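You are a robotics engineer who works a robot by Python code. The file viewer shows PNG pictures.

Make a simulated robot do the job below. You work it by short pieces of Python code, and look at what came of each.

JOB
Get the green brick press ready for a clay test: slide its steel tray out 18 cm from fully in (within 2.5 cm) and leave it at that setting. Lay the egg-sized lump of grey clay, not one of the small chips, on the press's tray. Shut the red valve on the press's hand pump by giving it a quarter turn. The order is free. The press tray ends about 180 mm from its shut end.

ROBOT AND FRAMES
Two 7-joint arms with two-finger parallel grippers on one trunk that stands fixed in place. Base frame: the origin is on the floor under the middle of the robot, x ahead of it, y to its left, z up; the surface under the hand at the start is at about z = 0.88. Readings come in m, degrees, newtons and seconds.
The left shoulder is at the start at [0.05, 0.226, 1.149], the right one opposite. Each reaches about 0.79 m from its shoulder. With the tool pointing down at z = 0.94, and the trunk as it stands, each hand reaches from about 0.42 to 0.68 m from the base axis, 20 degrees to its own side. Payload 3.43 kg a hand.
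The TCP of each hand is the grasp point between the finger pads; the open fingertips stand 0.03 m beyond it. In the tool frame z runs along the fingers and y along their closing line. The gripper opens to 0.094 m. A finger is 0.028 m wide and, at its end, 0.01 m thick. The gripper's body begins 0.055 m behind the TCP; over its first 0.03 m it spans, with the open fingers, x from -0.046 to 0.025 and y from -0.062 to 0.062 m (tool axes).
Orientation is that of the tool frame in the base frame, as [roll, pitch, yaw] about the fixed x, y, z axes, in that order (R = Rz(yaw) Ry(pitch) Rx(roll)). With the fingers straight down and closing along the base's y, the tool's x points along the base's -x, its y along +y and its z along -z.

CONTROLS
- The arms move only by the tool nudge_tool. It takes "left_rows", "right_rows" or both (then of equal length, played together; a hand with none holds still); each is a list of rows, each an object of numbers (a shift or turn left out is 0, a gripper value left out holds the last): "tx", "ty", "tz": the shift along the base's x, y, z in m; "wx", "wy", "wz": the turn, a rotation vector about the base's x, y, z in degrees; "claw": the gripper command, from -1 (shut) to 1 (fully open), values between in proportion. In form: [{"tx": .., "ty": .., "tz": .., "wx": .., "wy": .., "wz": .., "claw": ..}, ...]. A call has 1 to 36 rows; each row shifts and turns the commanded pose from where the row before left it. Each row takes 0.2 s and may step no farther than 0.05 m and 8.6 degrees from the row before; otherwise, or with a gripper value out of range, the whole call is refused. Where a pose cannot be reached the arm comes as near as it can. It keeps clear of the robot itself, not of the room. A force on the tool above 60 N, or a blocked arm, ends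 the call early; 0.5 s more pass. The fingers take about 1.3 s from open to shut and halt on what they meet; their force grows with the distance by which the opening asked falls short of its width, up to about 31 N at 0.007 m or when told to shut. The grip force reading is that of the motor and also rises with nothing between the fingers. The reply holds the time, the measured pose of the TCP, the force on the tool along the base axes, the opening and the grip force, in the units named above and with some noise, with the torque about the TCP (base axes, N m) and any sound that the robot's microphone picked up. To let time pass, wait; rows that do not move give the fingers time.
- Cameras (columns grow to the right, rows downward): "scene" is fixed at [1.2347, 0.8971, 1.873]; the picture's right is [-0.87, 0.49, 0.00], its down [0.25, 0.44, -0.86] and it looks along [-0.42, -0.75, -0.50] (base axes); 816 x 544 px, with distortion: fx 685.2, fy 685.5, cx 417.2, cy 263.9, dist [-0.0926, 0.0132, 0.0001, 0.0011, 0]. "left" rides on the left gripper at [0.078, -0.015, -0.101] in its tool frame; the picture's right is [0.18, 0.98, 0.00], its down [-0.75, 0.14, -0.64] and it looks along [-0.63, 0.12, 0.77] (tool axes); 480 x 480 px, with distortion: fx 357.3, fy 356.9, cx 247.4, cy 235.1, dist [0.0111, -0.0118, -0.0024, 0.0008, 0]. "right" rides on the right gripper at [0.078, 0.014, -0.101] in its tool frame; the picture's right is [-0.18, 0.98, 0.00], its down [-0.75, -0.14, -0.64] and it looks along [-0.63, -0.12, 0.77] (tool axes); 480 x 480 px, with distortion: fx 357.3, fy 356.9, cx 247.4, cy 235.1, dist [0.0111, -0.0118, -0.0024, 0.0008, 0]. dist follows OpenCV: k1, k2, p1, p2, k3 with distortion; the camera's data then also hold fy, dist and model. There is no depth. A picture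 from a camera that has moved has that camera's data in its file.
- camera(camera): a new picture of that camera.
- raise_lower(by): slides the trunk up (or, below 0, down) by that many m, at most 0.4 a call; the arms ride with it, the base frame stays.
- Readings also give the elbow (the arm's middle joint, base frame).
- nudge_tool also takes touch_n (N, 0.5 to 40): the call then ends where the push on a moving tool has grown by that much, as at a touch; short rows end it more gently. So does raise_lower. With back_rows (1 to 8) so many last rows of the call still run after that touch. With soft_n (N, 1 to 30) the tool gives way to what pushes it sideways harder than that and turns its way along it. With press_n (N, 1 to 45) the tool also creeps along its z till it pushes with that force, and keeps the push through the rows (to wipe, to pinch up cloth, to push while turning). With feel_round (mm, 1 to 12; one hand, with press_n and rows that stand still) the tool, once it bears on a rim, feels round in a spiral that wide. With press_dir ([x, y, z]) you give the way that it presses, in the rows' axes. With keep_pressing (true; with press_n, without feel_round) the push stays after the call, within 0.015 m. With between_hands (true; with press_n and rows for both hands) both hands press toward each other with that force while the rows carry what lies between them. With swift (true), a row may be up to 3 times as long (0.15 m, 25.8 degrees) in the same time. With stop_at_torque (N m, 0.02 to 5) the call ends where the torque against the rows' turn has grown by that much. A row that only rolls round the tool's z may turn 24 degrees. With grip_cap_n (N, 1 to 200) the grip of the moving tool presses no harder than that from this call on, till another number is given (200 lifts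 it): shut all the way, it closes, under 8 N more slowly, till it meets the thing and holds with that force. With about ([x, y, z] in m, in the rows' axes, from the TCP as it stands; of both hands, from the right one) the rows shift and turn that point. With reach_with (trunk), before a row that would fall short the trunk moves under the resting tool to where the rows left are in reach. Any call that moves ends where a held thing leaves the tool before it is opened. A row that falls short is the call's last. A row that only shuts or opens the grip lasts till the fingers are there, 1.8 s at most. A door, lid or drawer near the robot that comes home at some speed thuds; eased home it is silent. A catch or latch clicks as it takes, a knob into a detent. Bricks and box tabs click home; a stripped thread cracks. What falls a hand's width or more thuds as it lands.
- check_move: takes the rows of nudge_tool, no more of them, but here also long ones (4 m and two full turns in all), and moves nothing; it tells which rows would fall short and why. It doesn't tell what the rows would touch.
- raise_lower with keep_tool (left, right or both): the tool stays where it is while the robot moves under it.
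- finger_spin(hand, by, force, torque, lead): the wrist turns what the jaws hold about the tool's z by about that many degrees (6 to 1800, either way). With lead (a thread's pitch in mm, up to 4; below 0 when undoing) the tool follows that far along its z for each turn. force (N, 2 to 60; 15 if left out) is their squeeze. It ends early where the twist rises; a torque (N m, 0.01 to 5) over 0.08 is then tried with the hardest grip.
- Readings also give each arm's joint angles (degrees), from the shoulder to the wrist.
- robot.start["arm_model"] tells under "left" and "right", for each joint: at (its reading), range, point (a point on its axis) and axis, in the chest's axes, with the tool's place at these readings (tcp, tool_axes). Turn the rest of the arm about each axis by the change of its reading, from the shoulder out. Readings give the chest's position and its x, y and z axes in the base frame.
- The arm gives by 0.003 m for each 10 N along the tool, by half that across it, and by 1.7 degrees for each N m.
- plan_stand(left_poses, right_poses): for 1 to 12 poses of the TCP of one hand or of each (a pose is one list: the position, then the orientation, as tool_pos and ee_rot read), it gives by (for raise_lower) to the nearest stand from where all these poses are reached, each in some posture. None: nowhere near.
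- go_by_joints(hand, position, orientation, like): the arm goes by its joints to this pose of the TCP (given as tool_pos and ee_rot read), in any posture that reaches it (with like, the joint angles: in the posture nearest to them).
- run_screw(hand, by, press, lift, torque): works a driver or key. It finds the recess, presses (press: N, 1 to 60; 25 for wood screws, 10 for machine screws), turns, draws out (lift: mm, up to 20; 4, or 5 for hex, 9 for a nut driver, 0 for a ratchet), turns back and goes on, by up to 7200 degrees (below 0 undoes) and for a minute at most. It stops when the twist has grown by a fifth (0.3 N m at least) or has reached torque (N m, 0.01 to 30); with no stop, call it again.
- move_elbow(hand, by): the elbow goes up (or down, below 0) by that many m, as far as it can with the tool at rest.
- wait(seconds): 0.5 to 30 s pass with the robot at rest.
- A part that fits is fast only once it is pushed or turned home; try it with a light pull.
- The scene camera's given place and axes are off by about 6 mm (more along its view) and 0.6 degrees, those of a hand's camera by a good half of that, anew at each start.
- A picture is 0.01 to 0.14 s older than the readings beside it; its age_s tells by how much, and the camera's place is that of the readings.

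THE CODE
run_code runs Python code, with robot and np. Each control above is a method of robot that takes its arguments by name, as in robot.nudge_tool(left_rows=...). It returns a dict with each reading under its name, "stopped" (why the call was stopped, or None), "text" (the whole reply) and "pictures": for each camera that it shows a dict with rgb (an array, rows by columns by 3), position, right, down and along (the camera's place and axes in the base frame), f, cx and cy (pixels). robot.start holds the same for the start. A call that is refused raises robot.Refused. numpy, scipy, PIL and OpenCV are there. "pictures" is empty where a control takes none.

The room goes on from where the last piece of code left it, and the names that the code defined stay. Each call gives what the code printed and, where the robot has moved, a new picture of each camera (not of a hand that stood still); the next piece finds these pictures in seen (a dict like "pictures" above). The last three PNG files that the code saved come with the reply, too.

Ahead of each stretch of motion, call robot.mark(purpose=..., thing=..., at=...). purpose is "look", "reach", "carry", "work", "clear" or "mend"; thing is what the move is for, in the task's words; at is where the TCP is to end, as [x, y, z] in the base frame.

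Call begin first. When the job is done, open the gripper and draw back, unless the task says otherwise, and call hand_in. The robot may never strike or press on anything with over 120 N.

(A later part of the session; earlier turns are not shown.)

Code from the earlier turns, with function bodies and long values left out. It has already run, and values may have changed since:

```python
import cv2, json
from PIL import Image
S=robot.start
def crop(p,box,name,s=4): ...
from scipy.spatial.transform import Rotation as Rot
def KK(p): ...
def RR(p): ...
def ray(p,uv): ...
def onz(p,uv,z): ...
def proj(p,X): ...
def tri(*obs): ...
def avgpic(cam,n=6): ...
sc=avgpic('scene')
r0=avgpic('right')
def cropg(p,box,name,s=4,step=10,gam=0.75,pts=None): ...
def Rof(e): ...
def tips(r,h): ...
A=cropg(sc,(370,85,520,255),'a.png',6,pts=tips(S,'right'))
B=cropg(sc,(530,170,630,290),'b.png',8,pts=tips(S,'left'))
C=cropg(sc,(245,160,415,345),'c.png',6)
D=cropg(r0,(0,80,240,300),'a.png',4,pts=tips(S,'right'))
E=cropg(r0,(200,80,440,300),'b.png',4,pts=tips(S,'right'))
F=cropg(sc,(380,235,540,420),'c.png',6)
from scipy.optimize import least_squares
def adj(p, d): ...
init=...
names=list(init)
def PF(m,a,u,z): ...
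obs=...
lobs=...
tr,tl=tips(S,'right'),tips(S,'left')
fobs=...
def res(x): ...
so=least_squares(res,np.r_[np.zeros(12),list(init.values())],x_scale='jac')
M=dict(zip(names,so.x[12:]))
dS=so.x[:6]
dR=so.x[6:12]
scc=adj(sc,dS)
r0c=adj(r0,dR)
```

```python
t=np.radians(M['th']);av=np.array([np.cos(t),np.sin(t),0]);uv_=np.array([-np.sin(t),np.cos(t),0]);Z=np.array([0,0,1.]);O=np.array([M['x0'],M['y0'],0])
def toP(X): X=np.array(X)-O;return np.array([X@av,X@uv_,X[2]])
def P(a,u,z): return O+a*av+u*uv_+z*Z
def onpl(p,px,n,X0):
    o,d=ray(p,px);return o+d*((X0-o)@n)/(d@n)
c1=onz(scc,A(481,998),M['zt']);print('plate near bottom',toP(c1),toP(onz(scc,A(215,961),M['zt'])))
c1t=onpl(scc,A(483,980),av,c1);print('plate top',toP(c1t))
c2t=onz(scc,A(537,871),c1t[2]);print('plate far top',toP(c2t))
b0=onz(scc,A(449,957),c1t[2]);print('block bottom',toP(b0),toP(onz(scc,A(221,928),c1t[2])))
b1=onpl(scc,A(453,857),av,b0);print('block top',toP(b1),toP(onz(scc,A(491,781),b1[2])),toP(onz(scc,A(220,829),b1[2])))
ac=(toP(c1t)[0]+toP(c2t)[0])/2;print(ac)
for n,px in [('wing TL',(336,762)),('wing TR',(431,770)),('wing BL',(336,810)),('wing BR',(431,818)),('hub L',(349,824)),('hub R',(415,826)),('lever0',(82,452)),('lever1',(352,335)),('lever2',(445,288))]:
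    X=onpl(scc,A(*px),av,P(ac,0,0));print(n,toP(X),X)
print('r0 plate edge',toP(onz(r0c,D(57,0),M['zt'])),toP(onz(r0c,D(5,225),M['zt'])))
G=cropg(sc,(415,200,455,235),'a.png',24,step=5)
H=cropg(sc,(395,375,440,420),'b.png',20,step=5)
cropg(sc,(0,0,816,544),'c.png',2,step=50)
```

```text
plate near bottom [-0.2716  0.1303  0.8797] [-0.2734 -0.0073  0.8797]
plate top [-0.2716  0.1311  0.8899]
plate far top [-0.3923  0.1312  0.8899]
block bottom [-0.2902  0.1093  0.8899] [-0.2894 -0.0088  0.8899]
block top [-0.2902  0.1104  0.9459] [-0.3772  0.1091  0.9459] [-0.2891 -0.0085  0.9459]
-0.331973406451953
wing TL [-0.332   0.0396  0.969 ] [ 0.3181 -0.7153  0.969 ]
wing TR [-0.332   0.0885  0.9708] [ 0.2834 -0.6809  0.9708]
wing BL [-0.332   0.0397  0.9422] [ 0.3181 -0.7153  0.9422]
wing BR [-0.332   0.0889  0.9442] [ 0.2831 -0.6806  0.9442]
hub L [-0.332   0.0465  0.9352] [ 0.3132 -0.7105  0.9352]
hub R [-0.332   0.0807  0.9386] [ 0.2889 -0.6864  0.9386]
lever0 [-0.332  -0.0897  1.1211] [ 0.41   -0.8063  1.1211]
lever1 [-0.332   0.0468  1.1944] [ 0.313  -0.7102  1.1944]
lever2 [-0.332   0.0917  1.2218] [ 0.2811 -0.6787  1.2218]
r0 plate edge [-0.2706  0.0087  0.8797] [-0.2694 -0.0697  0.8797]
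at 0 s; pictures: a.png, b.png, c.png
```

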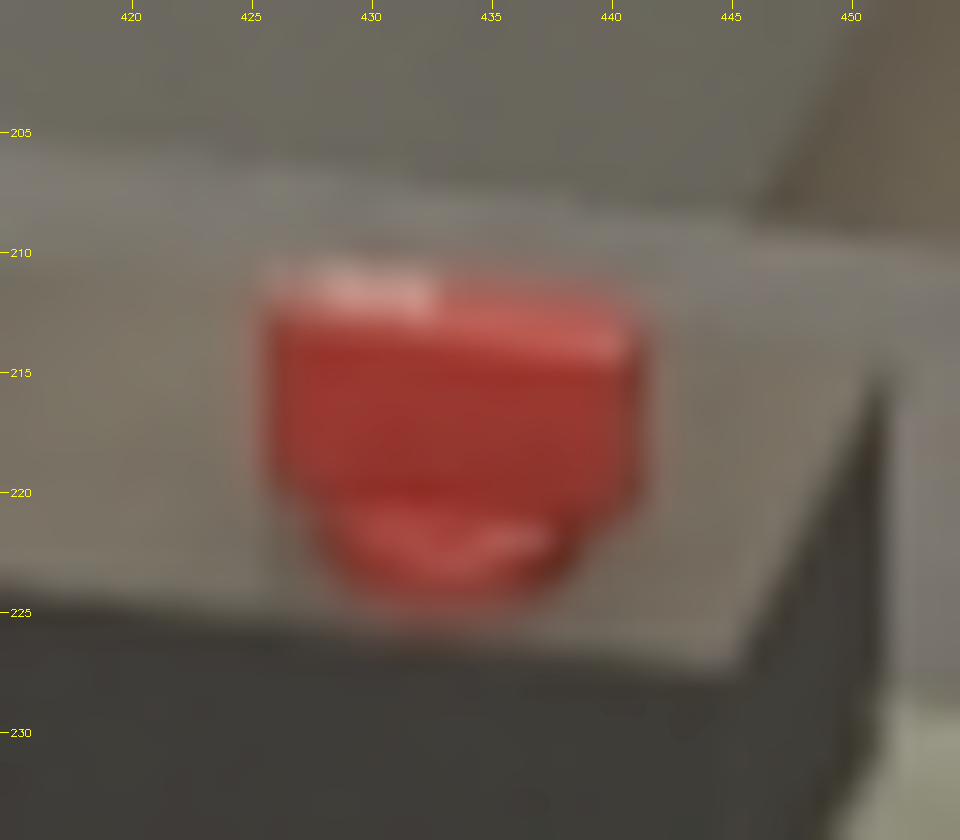

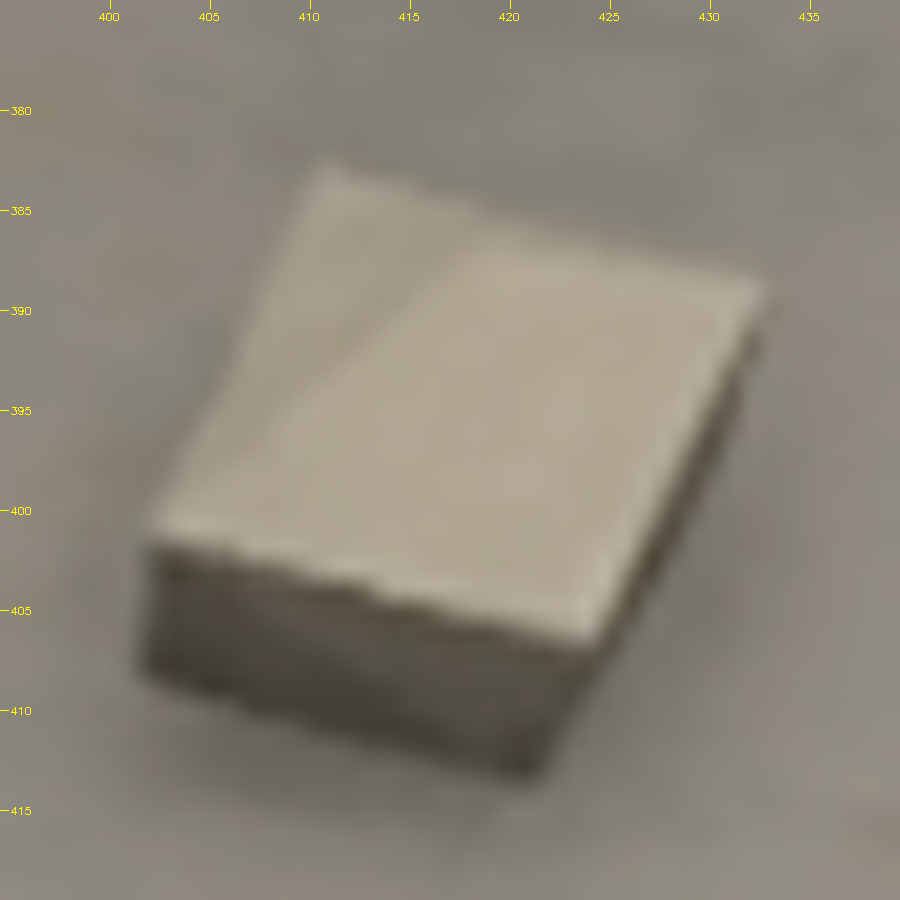

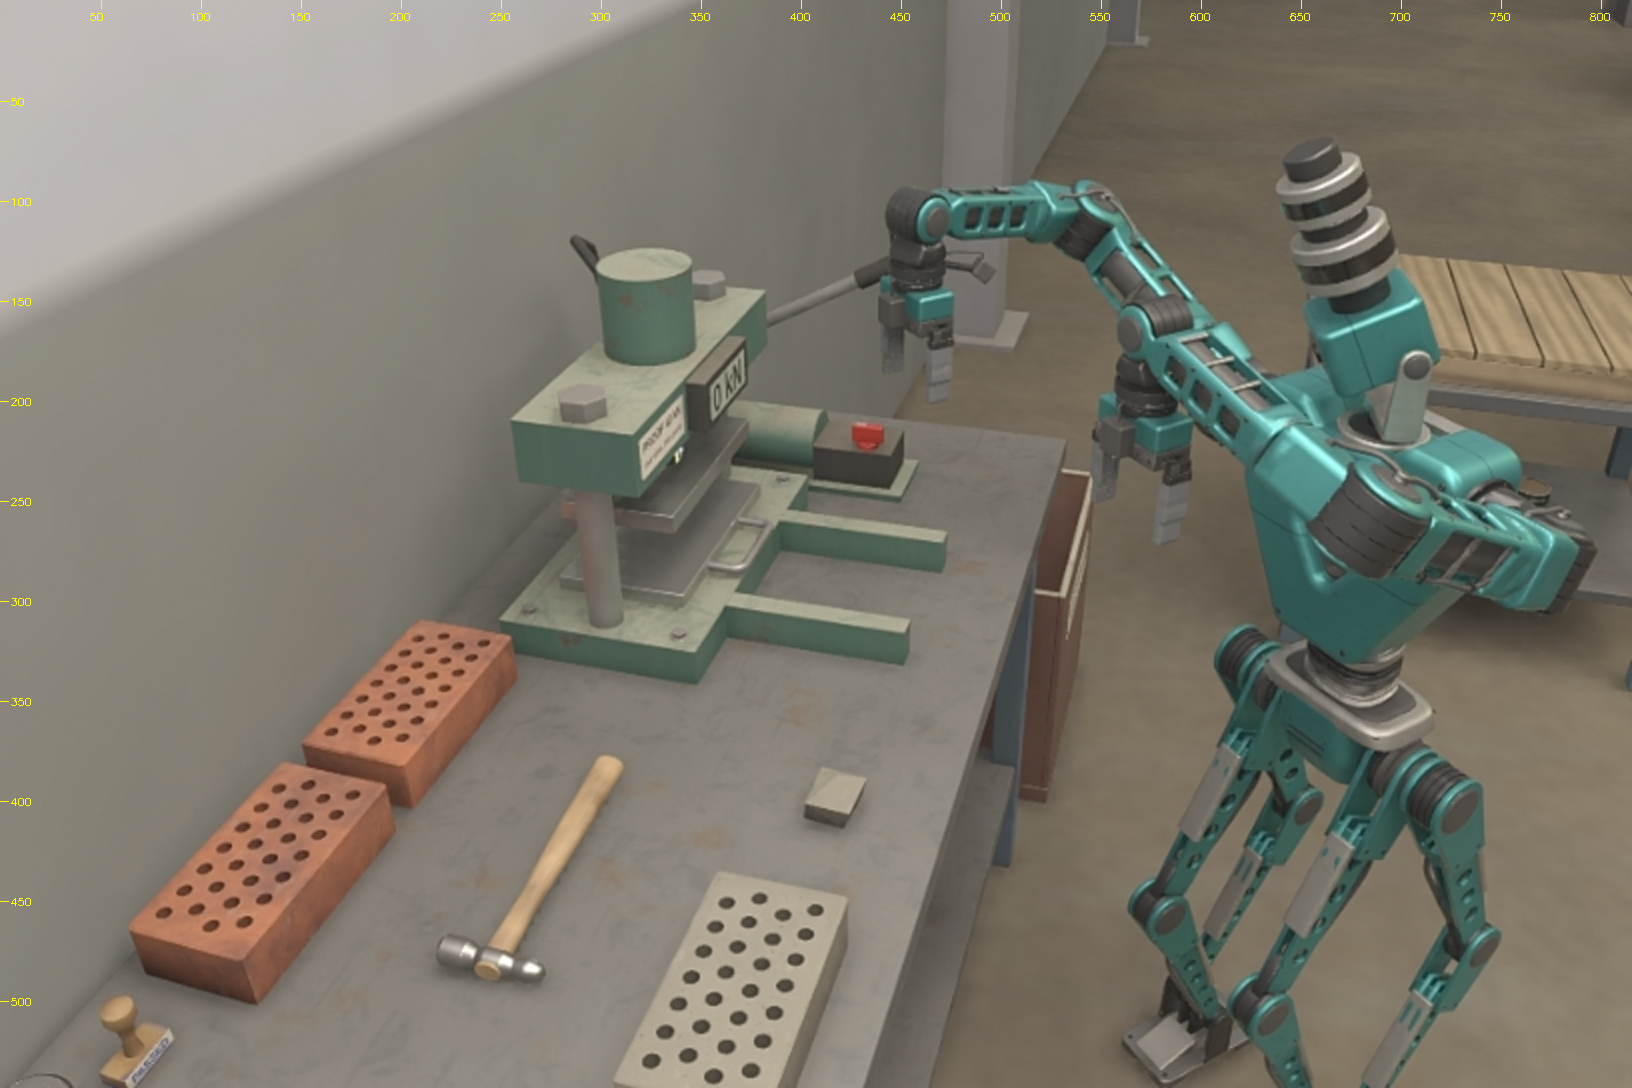

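```python
def Rtool(y,lean,phi):
    # y: horizontal closing direction; lean: horizontal direction the fingers lean toward
    y=np.array(y,float);R0=np.column_stack([np.cross(y,-Z),y,-Z]);ax=np.cross(-Z,lean)
    return Rot.from_rotvec(ax/np.linalg.norm(ax)*np.radians(phi)).as_matrix()@R0
def eul(R): return Rot.from_matrix(R).as_euler('xyz',degrees=True)
def claw(w): return float(np.clip(2*w/.094-1,-1,1))
def torows(Ps,Rs,cl=None):
    rows=[]
    for i in range(1,len(Ps)):
        d=Ps[i]-Ps[i-1];w=Rot.from_matrix(Rs[i]@Rs[i-1].T).as_rotvec(degrees=True)
        r=dict(zip(['tx','ty','tz','wx','wy','wz'],map(float,np.r_[d,w])))
        if cl is not None and cl[i] is not None:r['claw']=float(cl[i])
        rows.append(r)
    return rows
from math import comb
def path(ctrl,R0,R1,n,c0=None,c1=None,rspan=(0,1),cspan=(0,1),ease=True):
    ctrl=np.array(ctrl,float);k=len(ctrl)-1;tt=np.linspace(0,1,400)
    cur=sum(comb(k,i)*((1-tt)**(k-i)*tt**i)[:,None]*ctrl[i] for i in range(k+1))
    L=np.r_[0,np.cumsum(np.linalg.norm(np.diff(cur,axis=0),axis=1))]+tt*1e-9
    x=np.linspace(0,1,n+1);s=(.25*x+.75*(1-np.cos(np.pi*x))/2) if ease else x
    Ps=np.column_stack([np.interp(s*L[-1],L,cur[:,j]) for j in range(3)])
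    rv=Rot.from_matrix(R1@R0.T).as_rotvec();f=np.clip((s-rspan[0])/(rspan[1]-rspan[0]),0,1)
    Rs=[Rot.from_rotvec(rv*q).as_matrix()@R0 for q in f]
    cl=None if c1 is None else c0+(c1-c0)*np.clip((x-cspan[0])/(cspan[1]-cspan[0]),0,1)
    return torows(Ps,Rs,cl)
def pose(r,h='right'): return np.array(r[h+'_tool_pos']),Rof(r[h+'_ee_rot'])
def show(r):
    print('stopped',r['stopped'])
    for k in r:
        if k.startswith('right') or k in('clock','chest position') or 'sound' in k: print(' ',k,r[k])
    print('  press frame',toP(r['right_tool_pos']))
Rh=Rtool(uv_,-uv_,30);bar=P(0,M['hu'],M['hz']);Gh=bar-Rh[:,2]*.022;preH=Gh-Rh[:,2]*.055
lt=np.array([onz(scc,H(*q),.908) for q in[(325,160),(768,282),(595,648),(145,535)]]);print(lt,[toP(q) for q in lt],[toP(onz(scc,H(*q),.88)) for q in [(135,675),(540,787)]])
Lc=lt.mean(0);Lc[2]=.895
Rl=Rtool(uv_,av,40);Gl=Lc-Rl[:,2]*.02+Z*.004
Rp=Rtool(av,-uv_,40);Gp=P(0,.063,.985)
Rv=Rtool(av,-uv_,25);V=P(-.31,.06,.964);Gv=V-Rv[:,2]*.03
Rz=lambda d:Rot.from_euler('z',d,degrees=True).as_matrix()
p0,R0=pose(S)
Ps=[p0,preH,Gh,Gh+uv_*.18,Gh+uv_*.2+Z*.08,Gl-Rl[:,2]*.08,Gl,Gl+Z*.12-av*.03,Gp+Z*.05,Gp,Gp-Rp[:,2]*.08,Gv-Rv[:,2]*.05,Gv]+[V+Rz(-d)@(Gv-V) for d in(30,60,90)]
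Rs=[R0,Rh,Rh,Rh,Rh,Rl,Rl,Rl,Rp,Rp,Rp,Rv,Rv]+[Rz(-d)@Rv for d in(30,60,90)]
print(robot.check_move(right_rows=torows(Ps,Rs))['text'])
print(proj(scc,r0['position']))
```

```text
[[ 0.6983 -0.1109  0.908 ]
 [ 0.6667 -0.0704  0.908 ]
 [ 0.7109 -0.0296  0.908 ]
 [ 0.7433 -0.0674  0.908 ]] [array([0.365 , 0.1947, 0.908 ]), array([0.3716, 0.2457, 0.908 ]), array([0.4317, 0.243 , 0.908 ]), array([0.4276, 0.1934, 0.908 ])] [array([0.4189, 0.1892, 0.88  ]), array([0.424, 0.235, 0.88 ])]
right hand would fall short: row 5, 6, 7, 8 (row 5: joint 1, 2 at its end (1 is at the shoulder); short by 0.071 m and 10.0 degrees; another posture of the arm reaches the last pose; with reach_with the robot looks for a place from which the rows are in reach)
[[488.1298 139.3696]]
at 0 s; pictures: scene
```

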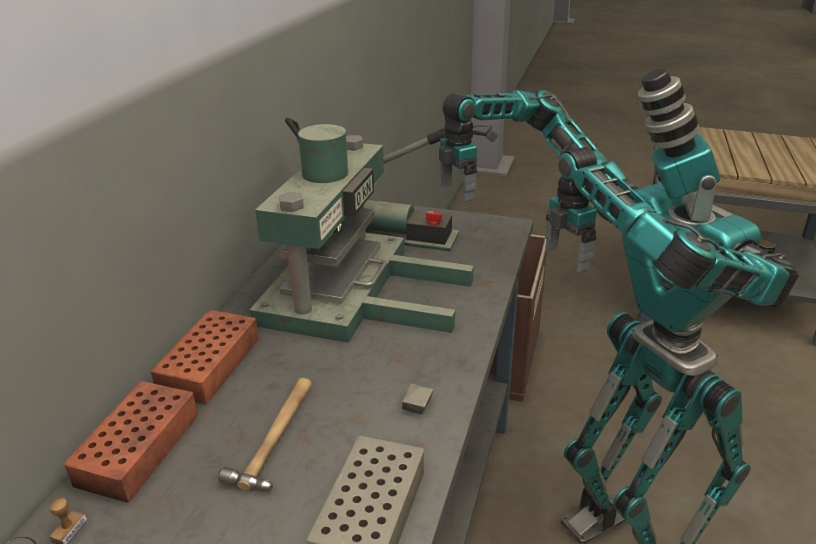

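```python
am=S['arm_model']['right'];qa=np.array(am['at']);rng=np.array(am['range']);pts=np.array(am['point']);axs=np.array(am['axis']);axs/=np.linalg.norm(axs,axis=1)[:,None]
chest=np.array(S['chest position'])
def fk(q,ch=None):
    ch=chest if ch is None else ch
    R=np.eye(3);T=np.zeros(3);J=[]
    for i in range(7):
        J.append(R@pts[i]+T+ch);Ri=Rot.from_rotvec(axs[i]*np.radians(q[i]-qa[i])).as_matrix()
        T=T+R@(pts[i]-Ri@pts[i]);R=R@Ri
    return R@am['tcp']+T+ch,R@np.array(am['tool_axes']).T,np.array(J)
def ik(p,R,q0,w=2e-5,ez=None):
    def f(q):
        a,b,J=fk(q);return np.r_[a-p,.2*Rot.from_matrix(b@R.T).as_rotvec(),w*(q-q0),[] if ez is None else [.1*(J[3][2]-ez)]]
    s=least_squares(f,np.clip(q0,rng[:,0]+1,rng[:,1]-1),bounds=(rng[:,0],rng[:,1]));return s.x,np.linalg.norm(s.fun[:6])
for seed in([100,50,-80,70,100,-70,-50],[100,50,-80,70,-80,70,130]):
  q=np.array(seed,float)
  for i,(p,R) in enumerate(zip(Ps,Rs)):
    q,e=ik(p,R,q,ez=1.17);print(i,q.round(0),round(e,4),fk(q)[2][3],toP(fk(q)[2][3]))
```

```text
0 [ 143.   69. -115.   88.  108. -115.   19.] 0.0012 [ 0.1327 -0.5029  1.2466] [-0.3115  0.3208  1.2466]
1 [100.  64. -99.  83.  67. -77. -23.] 0.0 [ 0.2003 -0.4903  1.1714] [-0.255   0.2816  1.1714]
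2 [  99.   60. -109.   75.   70.  -66.  -24.] 0.0 [ 0.2169 -0.4803  1.1696] [-0.2361  0.2769  1.1696]
3 [ 104.   71. -110.  119.   60.  -84.    7.] 0.0 [ 0.166  -0.5073  1.1699] [-0.2912  0.2941  1.1699]
4 [101.  71. -91. 122.  68. -98.   2.] 0.0 [ 0.1646 -0.5078  1.1707] [-0.2925  0.2947  1.1707]
5 [  95.   28. -105.   65.  109.  -41.  -15.] 0.0 [ 0.3256 -0.354   1.1684] [-0.07    0.2885  1.1684]
6 [  96.    9. -135.   43.  155.  -31.  -41.] 0.0001 [ 0.3518 -0.2609  1.1658] [0.0146 0.3355 1.1658]
7 [ 95.  24. -93.  58. 104. -52. -14.] 0.0 [ 0.3336 -0.3342  1.172 ] [-0.0503  0.2968  1.172 ]
8 [100.  68. -97.  97.  55. -81.  76.] 0.0 [ 0.1809 -0.5006  1.1699] [-0.2759  0.2882  1.1699]
9 [ 101.   67. -108.   97.   53.  -73.   82.] 0.0 [ 0.1831 -0.4996  1.1696] [-0.2737  0.2873  1.1696]
10 [101.  70. -95. 108.  56. -88.  82.] 0.0 [ 0.1687 -0.5061  1.1705] [-0.2885  0.293   1.1705]
11 [ 81. 111. -74.  97.  81. -76.  32.] 0.0 [-0.0404 -0.5168  1.169 ] [-0.4432  0.434   1.169 ]
12 [ 77. 108. -79.  92.  81. -67.  32.] 0.0 [-0.0246 -0.5212  1.1699] [-0.4352  0.4197  1.1699]
13 [ 71. 102. -73.  92.  71. -78.  68.] 0.0 [ 0.0079 -0.5276  1.1697] [-0.4168  0.3922  1.1697]
14 [ 40.  94. -42.  84.  68. -92.  96.] 0.0001 [ 0.0551 -0.5306  1.1658] [-0.3858  0.3564  1.1658]
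15 [ 108.   83. -108.   69.   70. -103.  118.] 0.0 [ 0.1051 -0.5259  1.1605] [-0.3472  0.3243  1.1605]
0 [ 157.   55. -147.   73.  -57.  107.  172.] 0.0575 [ 0.1372 -0.4699  1.31  ] [-0.2849  0.3408  1.31  ]
1 [ 100.   64. -100.   83. -113.   77.  157.] 0.0 [ 0.2003 -0.4902  1.1726] [-0.2549  0.2817  1.1726]
2 [  99.   60. -109.   75. -110.   66.  156.] 0.0 [ 0.2169 -0.4803  1.1697] [-0.2361  0.2769  1.1697]
3 [  45.   65.  -41.  119. -133.  102.  172.] 0.0028 [ 0.1601 -0.496   1.0598] [-0.2873  0.3062  1.0598]
4 [  57.   63.  -39.  122. -125.  115.  172.] 0.0023 [ 0.1838 -0.4914  1.0809] [-0.2674  0.2927  1.0809]
5 [  95.   28. -105.   65.  -71.   41.  165.] 0.0 [ 0.3255 -0.3544  1.1668] [-0.0703  0.2883  1.1668]
6 [  96.    9. -135.   43.  -25.   31.  139.] 0.0001 [ 0.3518 -0.2609  1.1658] [0.0146 0.3354 1.1658]
7 [ 95.  24. -93.  58. -76.  52. 166.] 0.0 [ 0.3336 -0.3342  1.172 ] [-0.0502  0.2968  1.172 ]
8 [ 126.   62. -147.   63.  -41.   42.  172.] 0.164 [ 0.1849 -0.4887  1.2252] [-0.2646  0.2937  1.2252]
9 [ 119.   67. -147.   72.  -38.   24.  172.] 0.1563 [ 0.1725 -0.501   1.1977] [-0.2821  0.2939  1.1977]
10 [ 133.   70. -147.   76.  -46.   41.  172.] 0.1892 [ 0.1458 -0.508   1.2151] [-0.3059  0.308   1.2151]
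11 [ 170.  123. -115.   94. -132.  107.  172.] 0.066 [ 0.0318 -0.4902  0.9978] [-0.3735  0.4015  0.9978]
12 [ 170.  126. -120.   90. -133.   99.  172.] 0.0607 [ 0.0311 -0.4828  0.9857] [-0.3687  0.4071  0.9857]
13 [ 170.  135. -113.   97. -143.   97.  172.] 0.1499 [ 0.0228 -0.4556  0.9502] [-0.3552  0.4323  0.9502]
14 [ 170.  143. -109.  104. -152.   94.  172.] 0.2394 [ 0.0161 -0.4258  0.9213] [-0.3387  0.458   0.9213]
15 [ 170.  146. -106.  110. -164.   97.  172.] 0.3288 [ 0.0134 -0.4127  0.9109] [-0.3313  0.4691  0.9109]
at 0 s; pictures: none, as the robot has not moved
```

```python
q0=np.array(S['right_joint angles'])
def sim(qs,qe,n=10):
    for s in np.linspace(0,1,n+1):
        p,R,J=fk(qs+(qe-qs)*s);print('  ',round(s,1),toP(p).round(3),'z',np.array([R[:,2]@av,R[:,2]@uv_,R[2,2]]).round(2),'wrist',toP(J[5]).round(3),'elb',J[3].round(2))
for ez in(1.08,1.12,1.17):
    q,e=ik(preH,Rh,np.array([100,64,-99,83,67,-77,-23.]),ez=ez);print(ez,q.round(0),e);sim(q0,q)
print('after pull')
q=q0
for p,R in zip(Ps[:5],Rs[:5]): q,e=ik(p,R,q);print(q.round(0),e)
q2,e=ik(Ps[5],Rs[5],np.array([95,28,-105,65,109,-41,-15.]),ez=1.12);print(q2.round(0));sim(q,q2)
```

```text
1.08 [ 63.  58. -45.  83.  46. -93. -34.] 7.3015897641389585e-06
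   0.0 [-0.084  0.187  1.189] z [-0. -0. -1.] wrist [-0.083  0.187  1.379] elb [ 0.1  -0.48  1.32]
   0.1 [-0.131  0.157  1.174] z [ 0.02 -0.06 -1.  ] wrist [-0.136  0.169  1.364] elb [ 0.08 -0.49  1.29]
   0.2 [-0.17   0.134  1.15 ] z [ 0.04 -0.1  -0.99] wrist [-0.177  0.153  1.339] elb [ 0.06 -0.51  1.26]
   0.3 [-0.197  0.115  1.118] z [ 0.04 -0.13 -0.99] wrist [-0.205  0.139  1.306] elb [ 0.06 -0.52  1.23]
   0.4 [-0.208  0.099  1.083] z [ 0.04 -0.15 -0.99] wrist [-0.216  0.127  1.271] elb [ 0.06 -0.53  1.19]
   0.5 [-0.204  0.085  1.048] z [ 0.03 -0.17 -0.99] wrist [-0.211  0.117  1.235] elb [ 0.07 -0.53  1.16]
   0.6 [-0.185  0.072  1.018] z [ 0.02 -0.2  -0.98] wrist [-0.19   0.11   1.204] elb [ 0.09 -0.53  1.13]
   0.7 [-0.153  0.061  0.997] z [ 0.01 -0.24 -0.97] wrist [-0.155  0.106  1.181] elb [ 0.11 -0.52  1.1 ]
   0.8 [-0.109  0.05   0.987] z [ 0.   -0.3  -0.95] wrist [-0.109  0.108  1.168] elb [ 0.14 -0.51  1.09]
   0.9 [-0.057  0.043  0.99 ] z [-0.   -0.39 -0.92] wrist [-0.056  0.117  1.165] elb [ 0.18 -0.49  1.08]
   1.0 [0.    0.039 1.008] z [-0.   -0.5  -0.87] wrist [0.    0.134 1.173] elb [ 0.21 -0.48  1.08]
1.12 [ 77.  62. -67.  83.  56. -86. -28.] 4.3333150910540994e-06
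   0.0 [-0.084  0.187  1.189] z [-0. -0. -1.] wrist [-0.083  0.187  1.379] elb [ 0.1  -0.48  1.32]
   0.1 [-0.134  0.158  1.174] z [ 0.03 -0.05 -1.  ] wrist [-0.14   0.168  1.364] elb [ 0.08 -0.49  1.29]
   0.2 [-0.175  0.135  1.147] z [ 0.05 -0.09 -0.99] wrist [-0.184  0.152  1.336] elb [ 0.06 -0.51  1.26]
   0.3 [-0.202  0.117  1.113] z [ 0.06 -0.11 -0.99] wrist [-0.213  0.138  1.301] elb [ 0.05 -0.52  1.23]
   0.4 [-0.212  0.103  1.075] z [ 0.06 -0.12 -0.99] wrist [-0.224  0.126  1.263] elb [ 0.05 -0.53  1.2 ]
   0.5 [-0.205  0.09   1.038] z [ 0.06 -0.14 -0.99] wrist [-0.217  0.116  1.226] elb [ 0.06 -0.53  1.17]
   0.6 [-0.183  0.078  1.008] z [ 0.05 -0.16 -0.99] wrist [-0.192  0.109  1.195] elb [ 0.08 -0.53  1.14]
   0.7 [-0.147  0.066  0.987] z [ 0.04 -0.21 -0.98] wrist [-0.154  0.106  1.173] elb [ 0.11 -0.52  1.12]
   0.8 [-0.103  0.056  0.98 ] z [ 0.02 -0.28 -0.96] wrist [-0.106  0.108  1.162] elb [ 0.14 -0.52  1.11]
   0.9 [-0.053  0.046  0.986] z [ 0.01 -0.38 -0.93] wrist [-0.054  0.117  1.162] elb [ 0.17 -0.5   1.11]
   1.0 [0.    0.039 1.008] z [ 0.   -0.5  -0.87] wrist [0.    0.134 1.173] elb [ 0.2  -0.49  1.12]
1.17 [ 99.  64. -98.  83.  67. -77. -23.] 1.6845831575814117e-07
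   0.0 [-0.084  0.187  1.189] z [-0. -0. -1.] wrist [-0.083  0.187  1.379] elb [ 0.1  -0.48  1.32]
   0.1 [-0.14   0.157  1.172] z [ 0.04 -0.05 -1.  ] wrist [-0.148  0.166  1.361] elb [ 0.07 -0.49  1.29]
   0.2 [-0.184  0.136  1.14 ] z [ 0.08 -0.07 -0.99] wrist [-0.199  0.149  1.329] elb [ 0.05 -0.51  1.26]
   0.3 [-0.209  0.12   1.099] z [ 0.1  -0.08 -0.99] wrist [-0.229  0.135  1.287] elb [ 0.04 -0.52  1.23]
   0.4 [-0.214  0.108  1.055] z [ 0.12 -0.08 -0.99] wrist [-0.236  0.123  1.243] elb [ 0.04 -0.53  1.19]
   0.5 [-0.198  0.097  1.014] z [ 0.12 -0.08 -0.99] wrist [-0.222  0.113  1.202] elb [ 0.06 -0.53  1.17]
   0.6 [-0.168  0.087  0.983] z [ 0.11 -0.11 -0.99] wrist [-0.189  0.107  1.171] elb [ 0.08 -0.53  1.14]
   0.7 [-0.127  0.077  0.966] z [ 0.09 -0.15 -0.98] wrist [-0.144  0.106  1.153] elb [ 0.11 -0.52  1.13]
   0.8 [-0.082  0.065  0.964] z [ 0.06 -0.23 -0.97] wrist [-0.094  0.11   1.148] elb [ 0.14 -0.52  1.13]
   0.9 [-0.038  0.053  0.978] z [ 0.03 -0.35 -0.94] wrist [-0.044  0.12   1.155] elb [ 0.17 -0.5   1.15]
   1.0 [-0.     0.039  1.008] z [ 0.   -0.5  -0.87] wrist [-0.     0.134  1.173] elb [ 0.2  -0.49  1.17]
after pull
[ -12.  124.   24.   88.  123. -100.   11.] 3.0472267659045935e-08
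[-46. 131.  24.  83.  92. -53. -18.] 7.685109430138328e-06
[-57. 133.  26.  75.  93. -47. -21.] 3.117848244853621e-06
[-40. 126.  22. 119.  70. -62.  17.] 1.618527059424385e-05
[-27. 125.  25. 122.  82. -71.  10.] 3.5564880795162206e-06
[ 84.  29. -84.  65.  92. -51. -12.]
   0.0 [0.    0.211 1.04 ] z [ 0.   -0.5  -0.87] wrist [0.    0.306 1.205] elb [ 0.15 -0.47  1.3 ]
   0.1 [-0.045  0.165  1.045] z [ 0.04 -0.46 -0.89] wrist [-0.053  0.253  1.213] elb [ 0.11 -0.5   1.27]
   0.2 [-0.079  0.135  1.028] z [ 0.12 -0.41 -0.91] wrist [-0.103  0.212  1.2  ] elb [ 0.08 -0.52  1.23]
   0.3 [-0.091  0.117  0.996] z [ 0.23 -0.34 -0.91] wrist [-0.135  0.181  1.169] elb [ 0.07 -0.53  1.18]
   0.4 [-0.074  0.108  0.958] z [ 0.36 -0.26 -0.9 ] wrist [-0.141  0.159  1.128] elb [ 0.07 -0.53  1.13]
   0.5 [-0.029  0.109  0.923] z [ 0.47 -0.18 -0.86] wrist [-0.118  0.144  1.087] elb [ 0.1  -0.52  1.09]
   0.6 [0.039 0.119 0.902] z [ 0.56 -0.1  -0.82] wrist [-0.068  0.138  1.058] elb [ 0.14 -0.5   1.06]
   0.7 [0.118 0.138 0.897] z [ 0.62 -0.02 -0.78] wrist [-0.     0.142  1.046] elb [ 0.19 -0.48  1.05]
   0.8 [0.198 0.164 0.91 ] z [ 0.65  0.03 -0.76] wrist [0.075 0.158 1.055] elb [ 0.24 -0.44  1.05]
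   0.9 [0.272 0.192 0.937] z [ 0.65  0.04 -0.76] wrist [0.149 0.184 1.081] elb [ 0.29 -0.4   1.08]
   1.0 [0.335 0.219 0.976] z [ 0.64  0.   -0.77] wrist [0.213 0.219 1.121] elb [ 0.32 -0.36  1.12]
at 0 s; pictures: none, as the robot has not moved
```

```python
for (a,u,z,ph) in [(-.30,.19,1.06,35),(-.28,.18,1.05,35)]:
  Rw=Rtool(av,-uv_,ph);W=P(a,u,z)
  for ez in(1.15,1.2):
    q,e=ik(W,Rw,np.array([80,110,-74,97,81,-76,32.]),ez=ez);print(a,u,z,ph,ez,q.round(0),e);sim(q0,q,5)
```

```text
-0.3 0.19 1.06 35 1.15 [ 91. 130. -76. 125.  75. -76.  42.] 6.221052121335048e-06
   0.0 [-0.084  0.187  1.189] z [-0. -0. -1.] wrist [-0.083  0.187  1.379] elb [ 0.1  -0.48  1.32]
   0.2 [-0.156  0.172  1.199] z [-0.08 -0.21 -0.97] wrist [-0.14   0.213  1.384] elb [ 0.04 -0.48  1.32]
   0.4 [-0.231  0.168  1.193] z [-0.14 -0.36 -0.92] wrist [-0.203  0.236  1.369] elb [-0.02 -0.48  1.31]
   0.6 [-0.29   0.174  1.164] z [-0.16 -0.44 -0.88] wrist [-0.26   0.258  1.331] elb [-0.07 -0.48  1.27]
   0.8 [-0.318  0.183  1.115] z [-0.12 -0.51 -0.85] wrist [-0.295  0.28   1.277] elb [-0.11 -0.48  1.22]
   1.0 [-0.3   0.19  1.06] z [ 0.   -0.57 -0.82] wrist [-0.3    0.299  1.216] elb [-0.13 -0.47  1.15]
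-0.3 0.19 1.06 35 1.2 [ 77. 132. -71. 125.  79. -66.  44.] 6.925132345612447e-06
   0.0 [-0.084  0.187  1.189] z [-0. -0. -1.] wrist [-0.083  0.187  1.379] elb [ 0.1  -0.48  1.32]
   0.2 [-0.144  0.169  1.192] z [-0.08 -0.21 -0.97] wrist [-0.129  0.209  1.377] elb [ 0.05 -0.47  1.33]
   0.4 [-0.21   0.161  1.184] z [-0.13 -0.36 -0.92] wrist [-0.184  0.229  1.36 ] elb [-0.   -0.47  1.32]
   0.6 [-0.268  0.164  1.159] z [-0.15 -0.45 -0.88] wrist [-0.239  0.25   1.326] elb [-0.06 -0.47  1.3 ]
   0.8 [-0.303  0.175  1.115] z [-0.11 -0.52 -0.85] wrist [-0.281  0.274  1.276] elb [-0.1  -0.47  1.26]
   1.0 [-0.3   0.19  1.06] z [ 0.   -0.57 -0.82] wrist [-0.3    0.299  1.216] elb [-0.13 -0.46  1.2 ]
-0.28 0.18 1.05 35 1.15 [ 91. 126. -78. 125.  72. -76.  46.] 6.915413810111193e-06
   0.0 [-0.084  0.187  1.189] z [-0. -0. -1.] wrist [-0.083  0.187  1.379] elb [ 0.1  -0.48  1.32]
   0.2 [-0.158  0.17   1.194] z [-0.08 -0.21 -0.97] wrist [-0.142  0.209  1.379] elb [ 0.04 -0.48  1.32]
   0.4 [-0.231  0.164  1.182] z [-0.15 -0.35 -0.93] wrist [-0.203  0.229  1.358] elb [-0.02 -0.48  1.3 ]
   0.6 [-0.285  0.168  1.149] z [-0.16 -0.43 -0.89] wrist [-0.254  0.25   1.318] elb [-0.07 -0.48  1.27]
   0.8 [-0.304  0.174  1.1  ] z [-0.12 -0.5  -0.86] wrist [-0.282  0.27   1.263] elb [-0.1  -0.48  1.21]
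   1.0 [-0.28  0.18  1.05] z [ 0.   -0.57 -0.82] wrist [-0.28   0.289  1.206] elb [-0.11 -0.49  1.15]
-0.28 0.18 1.05 35 1.2 [ 75. 128. -71. 125.  76. -66.  49.] 7.562905882944133e-06
   0.0 [-0.084  0.187  1.189] z [-0. -0. -1.] wrist [-0.083  0.187  1.379] elb [ 0.1  -0.48  1.32]
   0.2 [-0.145  0.167  1.186] z [-0.08 -0.2  -0.98] wrist [-0.13   0.206  1.372] elb [ 0.05 -0.48  1.32]
   0.4 [-0.209  0.157  1.174] z [-0.14 -0.35 -0.93] wrist [-0.183  0.223  1.35 ] elb [-0.   -0.48  1.32]
   0.6 [-0.261  0.158  1.145] z [-0.15 -0.45 -0.88] wrist [-0.232  0.242  1.312] elb [-0.05 -0.48  1.29]
   0.8 [-0.289  0.167  1.101] z [-0.11 -0.52 -0.85] wrist [-0.267  0.265  1.262] elb [-0.09 -0.48  1.25]
   1.0 [-0.28  0.18  1.05] z [ 0.   -0.57 -0.82] wrist [-0.28   0.289  1.206] elb [-0.12 -0.48  1.2 ]
at 0 s; pictures: none, as the robot has not moved
```

```python
def route(W,Rw,p0,R0,extra=[]):
    Pe=V+Rz(-90)@(Gv-V);Re=Rz(-90)@Rv
    L=[(p0,R0),(W,Rw),(Gv-Rv[:,2]*.04,Rv),(Gv,Rv),(V+Rz(-45)@(Gv-V),Rz(-45)@Rv),(Pe,Re),(Pe-Re[:,2]*.04,Re)]+extra+[(P(-.12,.09,1.04),Rtool(av,-uv_,20)),(preH,Rh),(Gh,Rh),(Gh+uv_*.18,Rh),(Gh+uv_*.2+Z*.06,Rh),(Gl-Rl[:,2]*.08,Rl),(Gl,Rl),(Gl+Z*.12-av*.03,Rl),(Gp+Z*.05,Rp),(Gp,Rp)]
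    return torows([x[0] for x in L],[x[1] for x in L])
for W,Rw in[(P(-.3,.19,1.06),Rtool(av,-uv_,35)),(P(-.31,.15,1.04),Rtool(av,-uv_,30))]:
    print(robot.check_move(right_rows=route(W,Rw,p0,R0))['text'])
```

```text
every row is in reach
every row is in reach
at 0 s; pictures: scene
```

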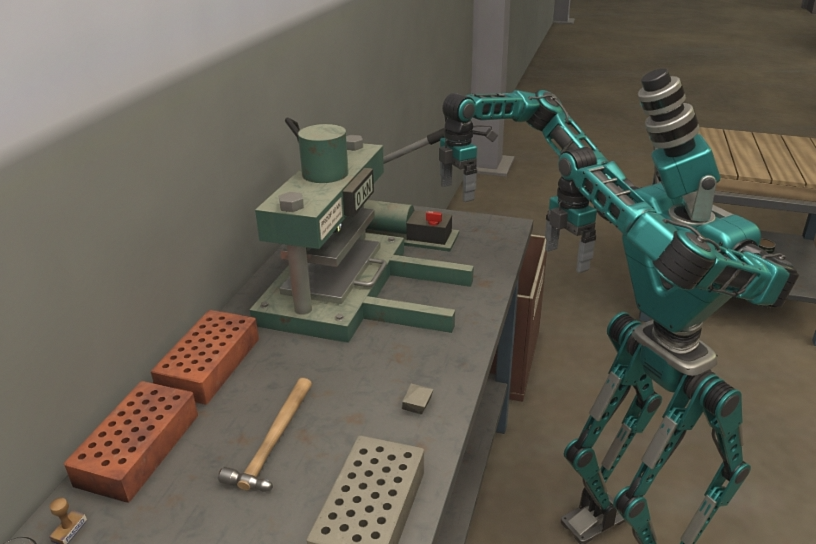

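```python
W=P(-.28,.18,1.05);Rw=Rtool(av,-uv_,35)
robot.mark(purpose='reach',thing='red valve on the hand pump',at=[float(x) for x in Gv])
r=robot.nudge_tool(right_rows=path([p0,P(-.17,.215,1.09),W],R0,Rw,11,1,claw(.06)))
show(r)
r1=avgpic('right',4);s1=avgpic('scene',4);rr1=r
r1c=adj(r1,dR)
A=cropg(r1c,(0,0,480,340),'a.png',2,step=20,pts=[P(-.2902,.1104,.9459),P(-.3772,.1091,.9459),P(-.2891,-.0085,.9459),P(-.2716,.131,.89),P(-.3923,.131,.89),V])
```

```text
stopped None
  clock 3.1
  right_tool_pos [0.2548, -0.5786, 1.051]
  right_ee_rot [-179.9, 34.8, 135.4]
  right_wrist_force [0.7, 0.3, -0.3]
  right_wrist_torque [0.01, 0.02, 0.0]
  right_width 0.0599
  right_gripper_force 0.0
  right_joint angles [56.2, 133.5, -63.8, 125.4, 81.5, -52.6, 51.7]
  right_elbow [-0.1071, -0.4582, 1.267]
  right joints allow a turn about the tool's z of [120.0, -220.0]
  chest position [0.0003, -0.0, 1.1489]
  press frame [-0.2794  0.1808  1.051 ]
at 3 s; pictures: scene, right, a.png
```

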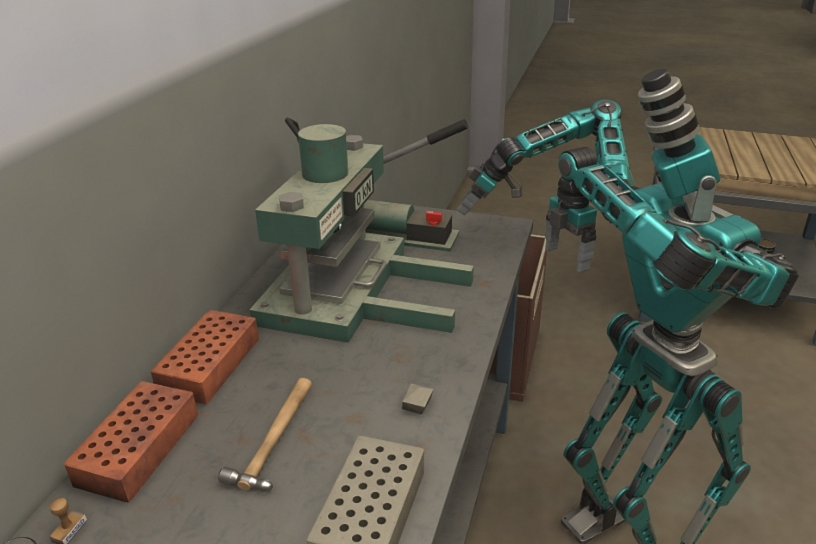

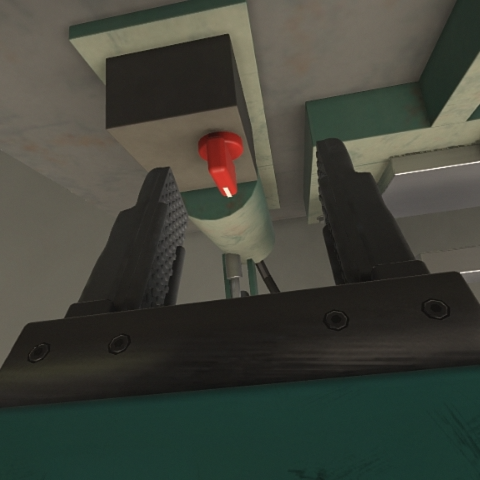

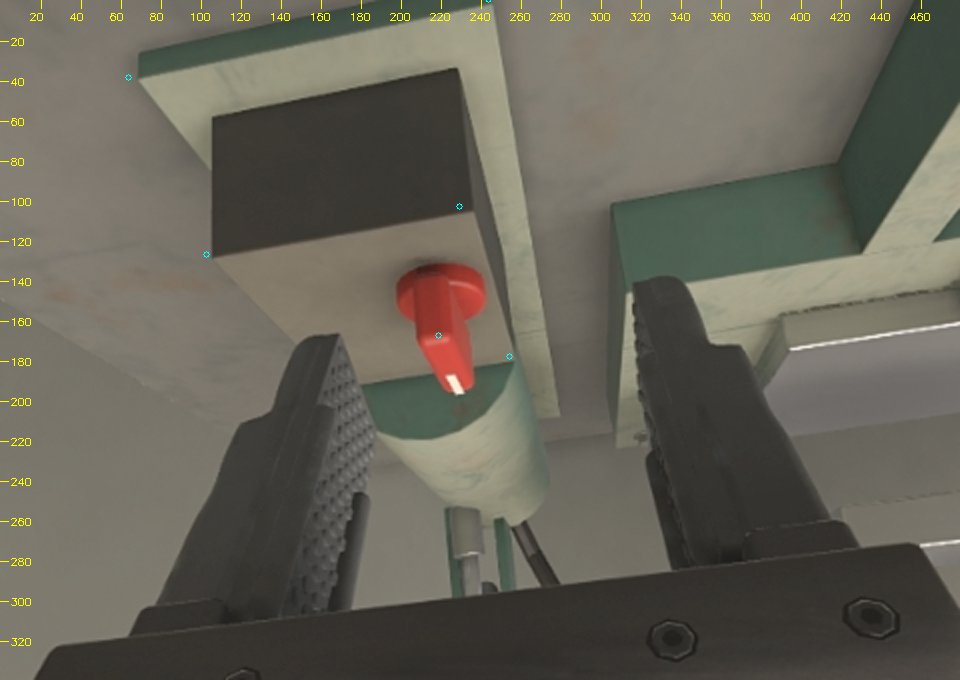

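```python
A1=cropg(r1c,(175,115,275,215),'a.png',10)
B1=cropg(r1c,(55,0,295,240),'b.png',4,pts=tips(rr1,'right'))
C1=cropg(r1c,(280,60,480,260),'c.png',5,pts=tips(rr1,'right'))
```

```text
at 3 s; pictures: a.png, b.png, c.png
```

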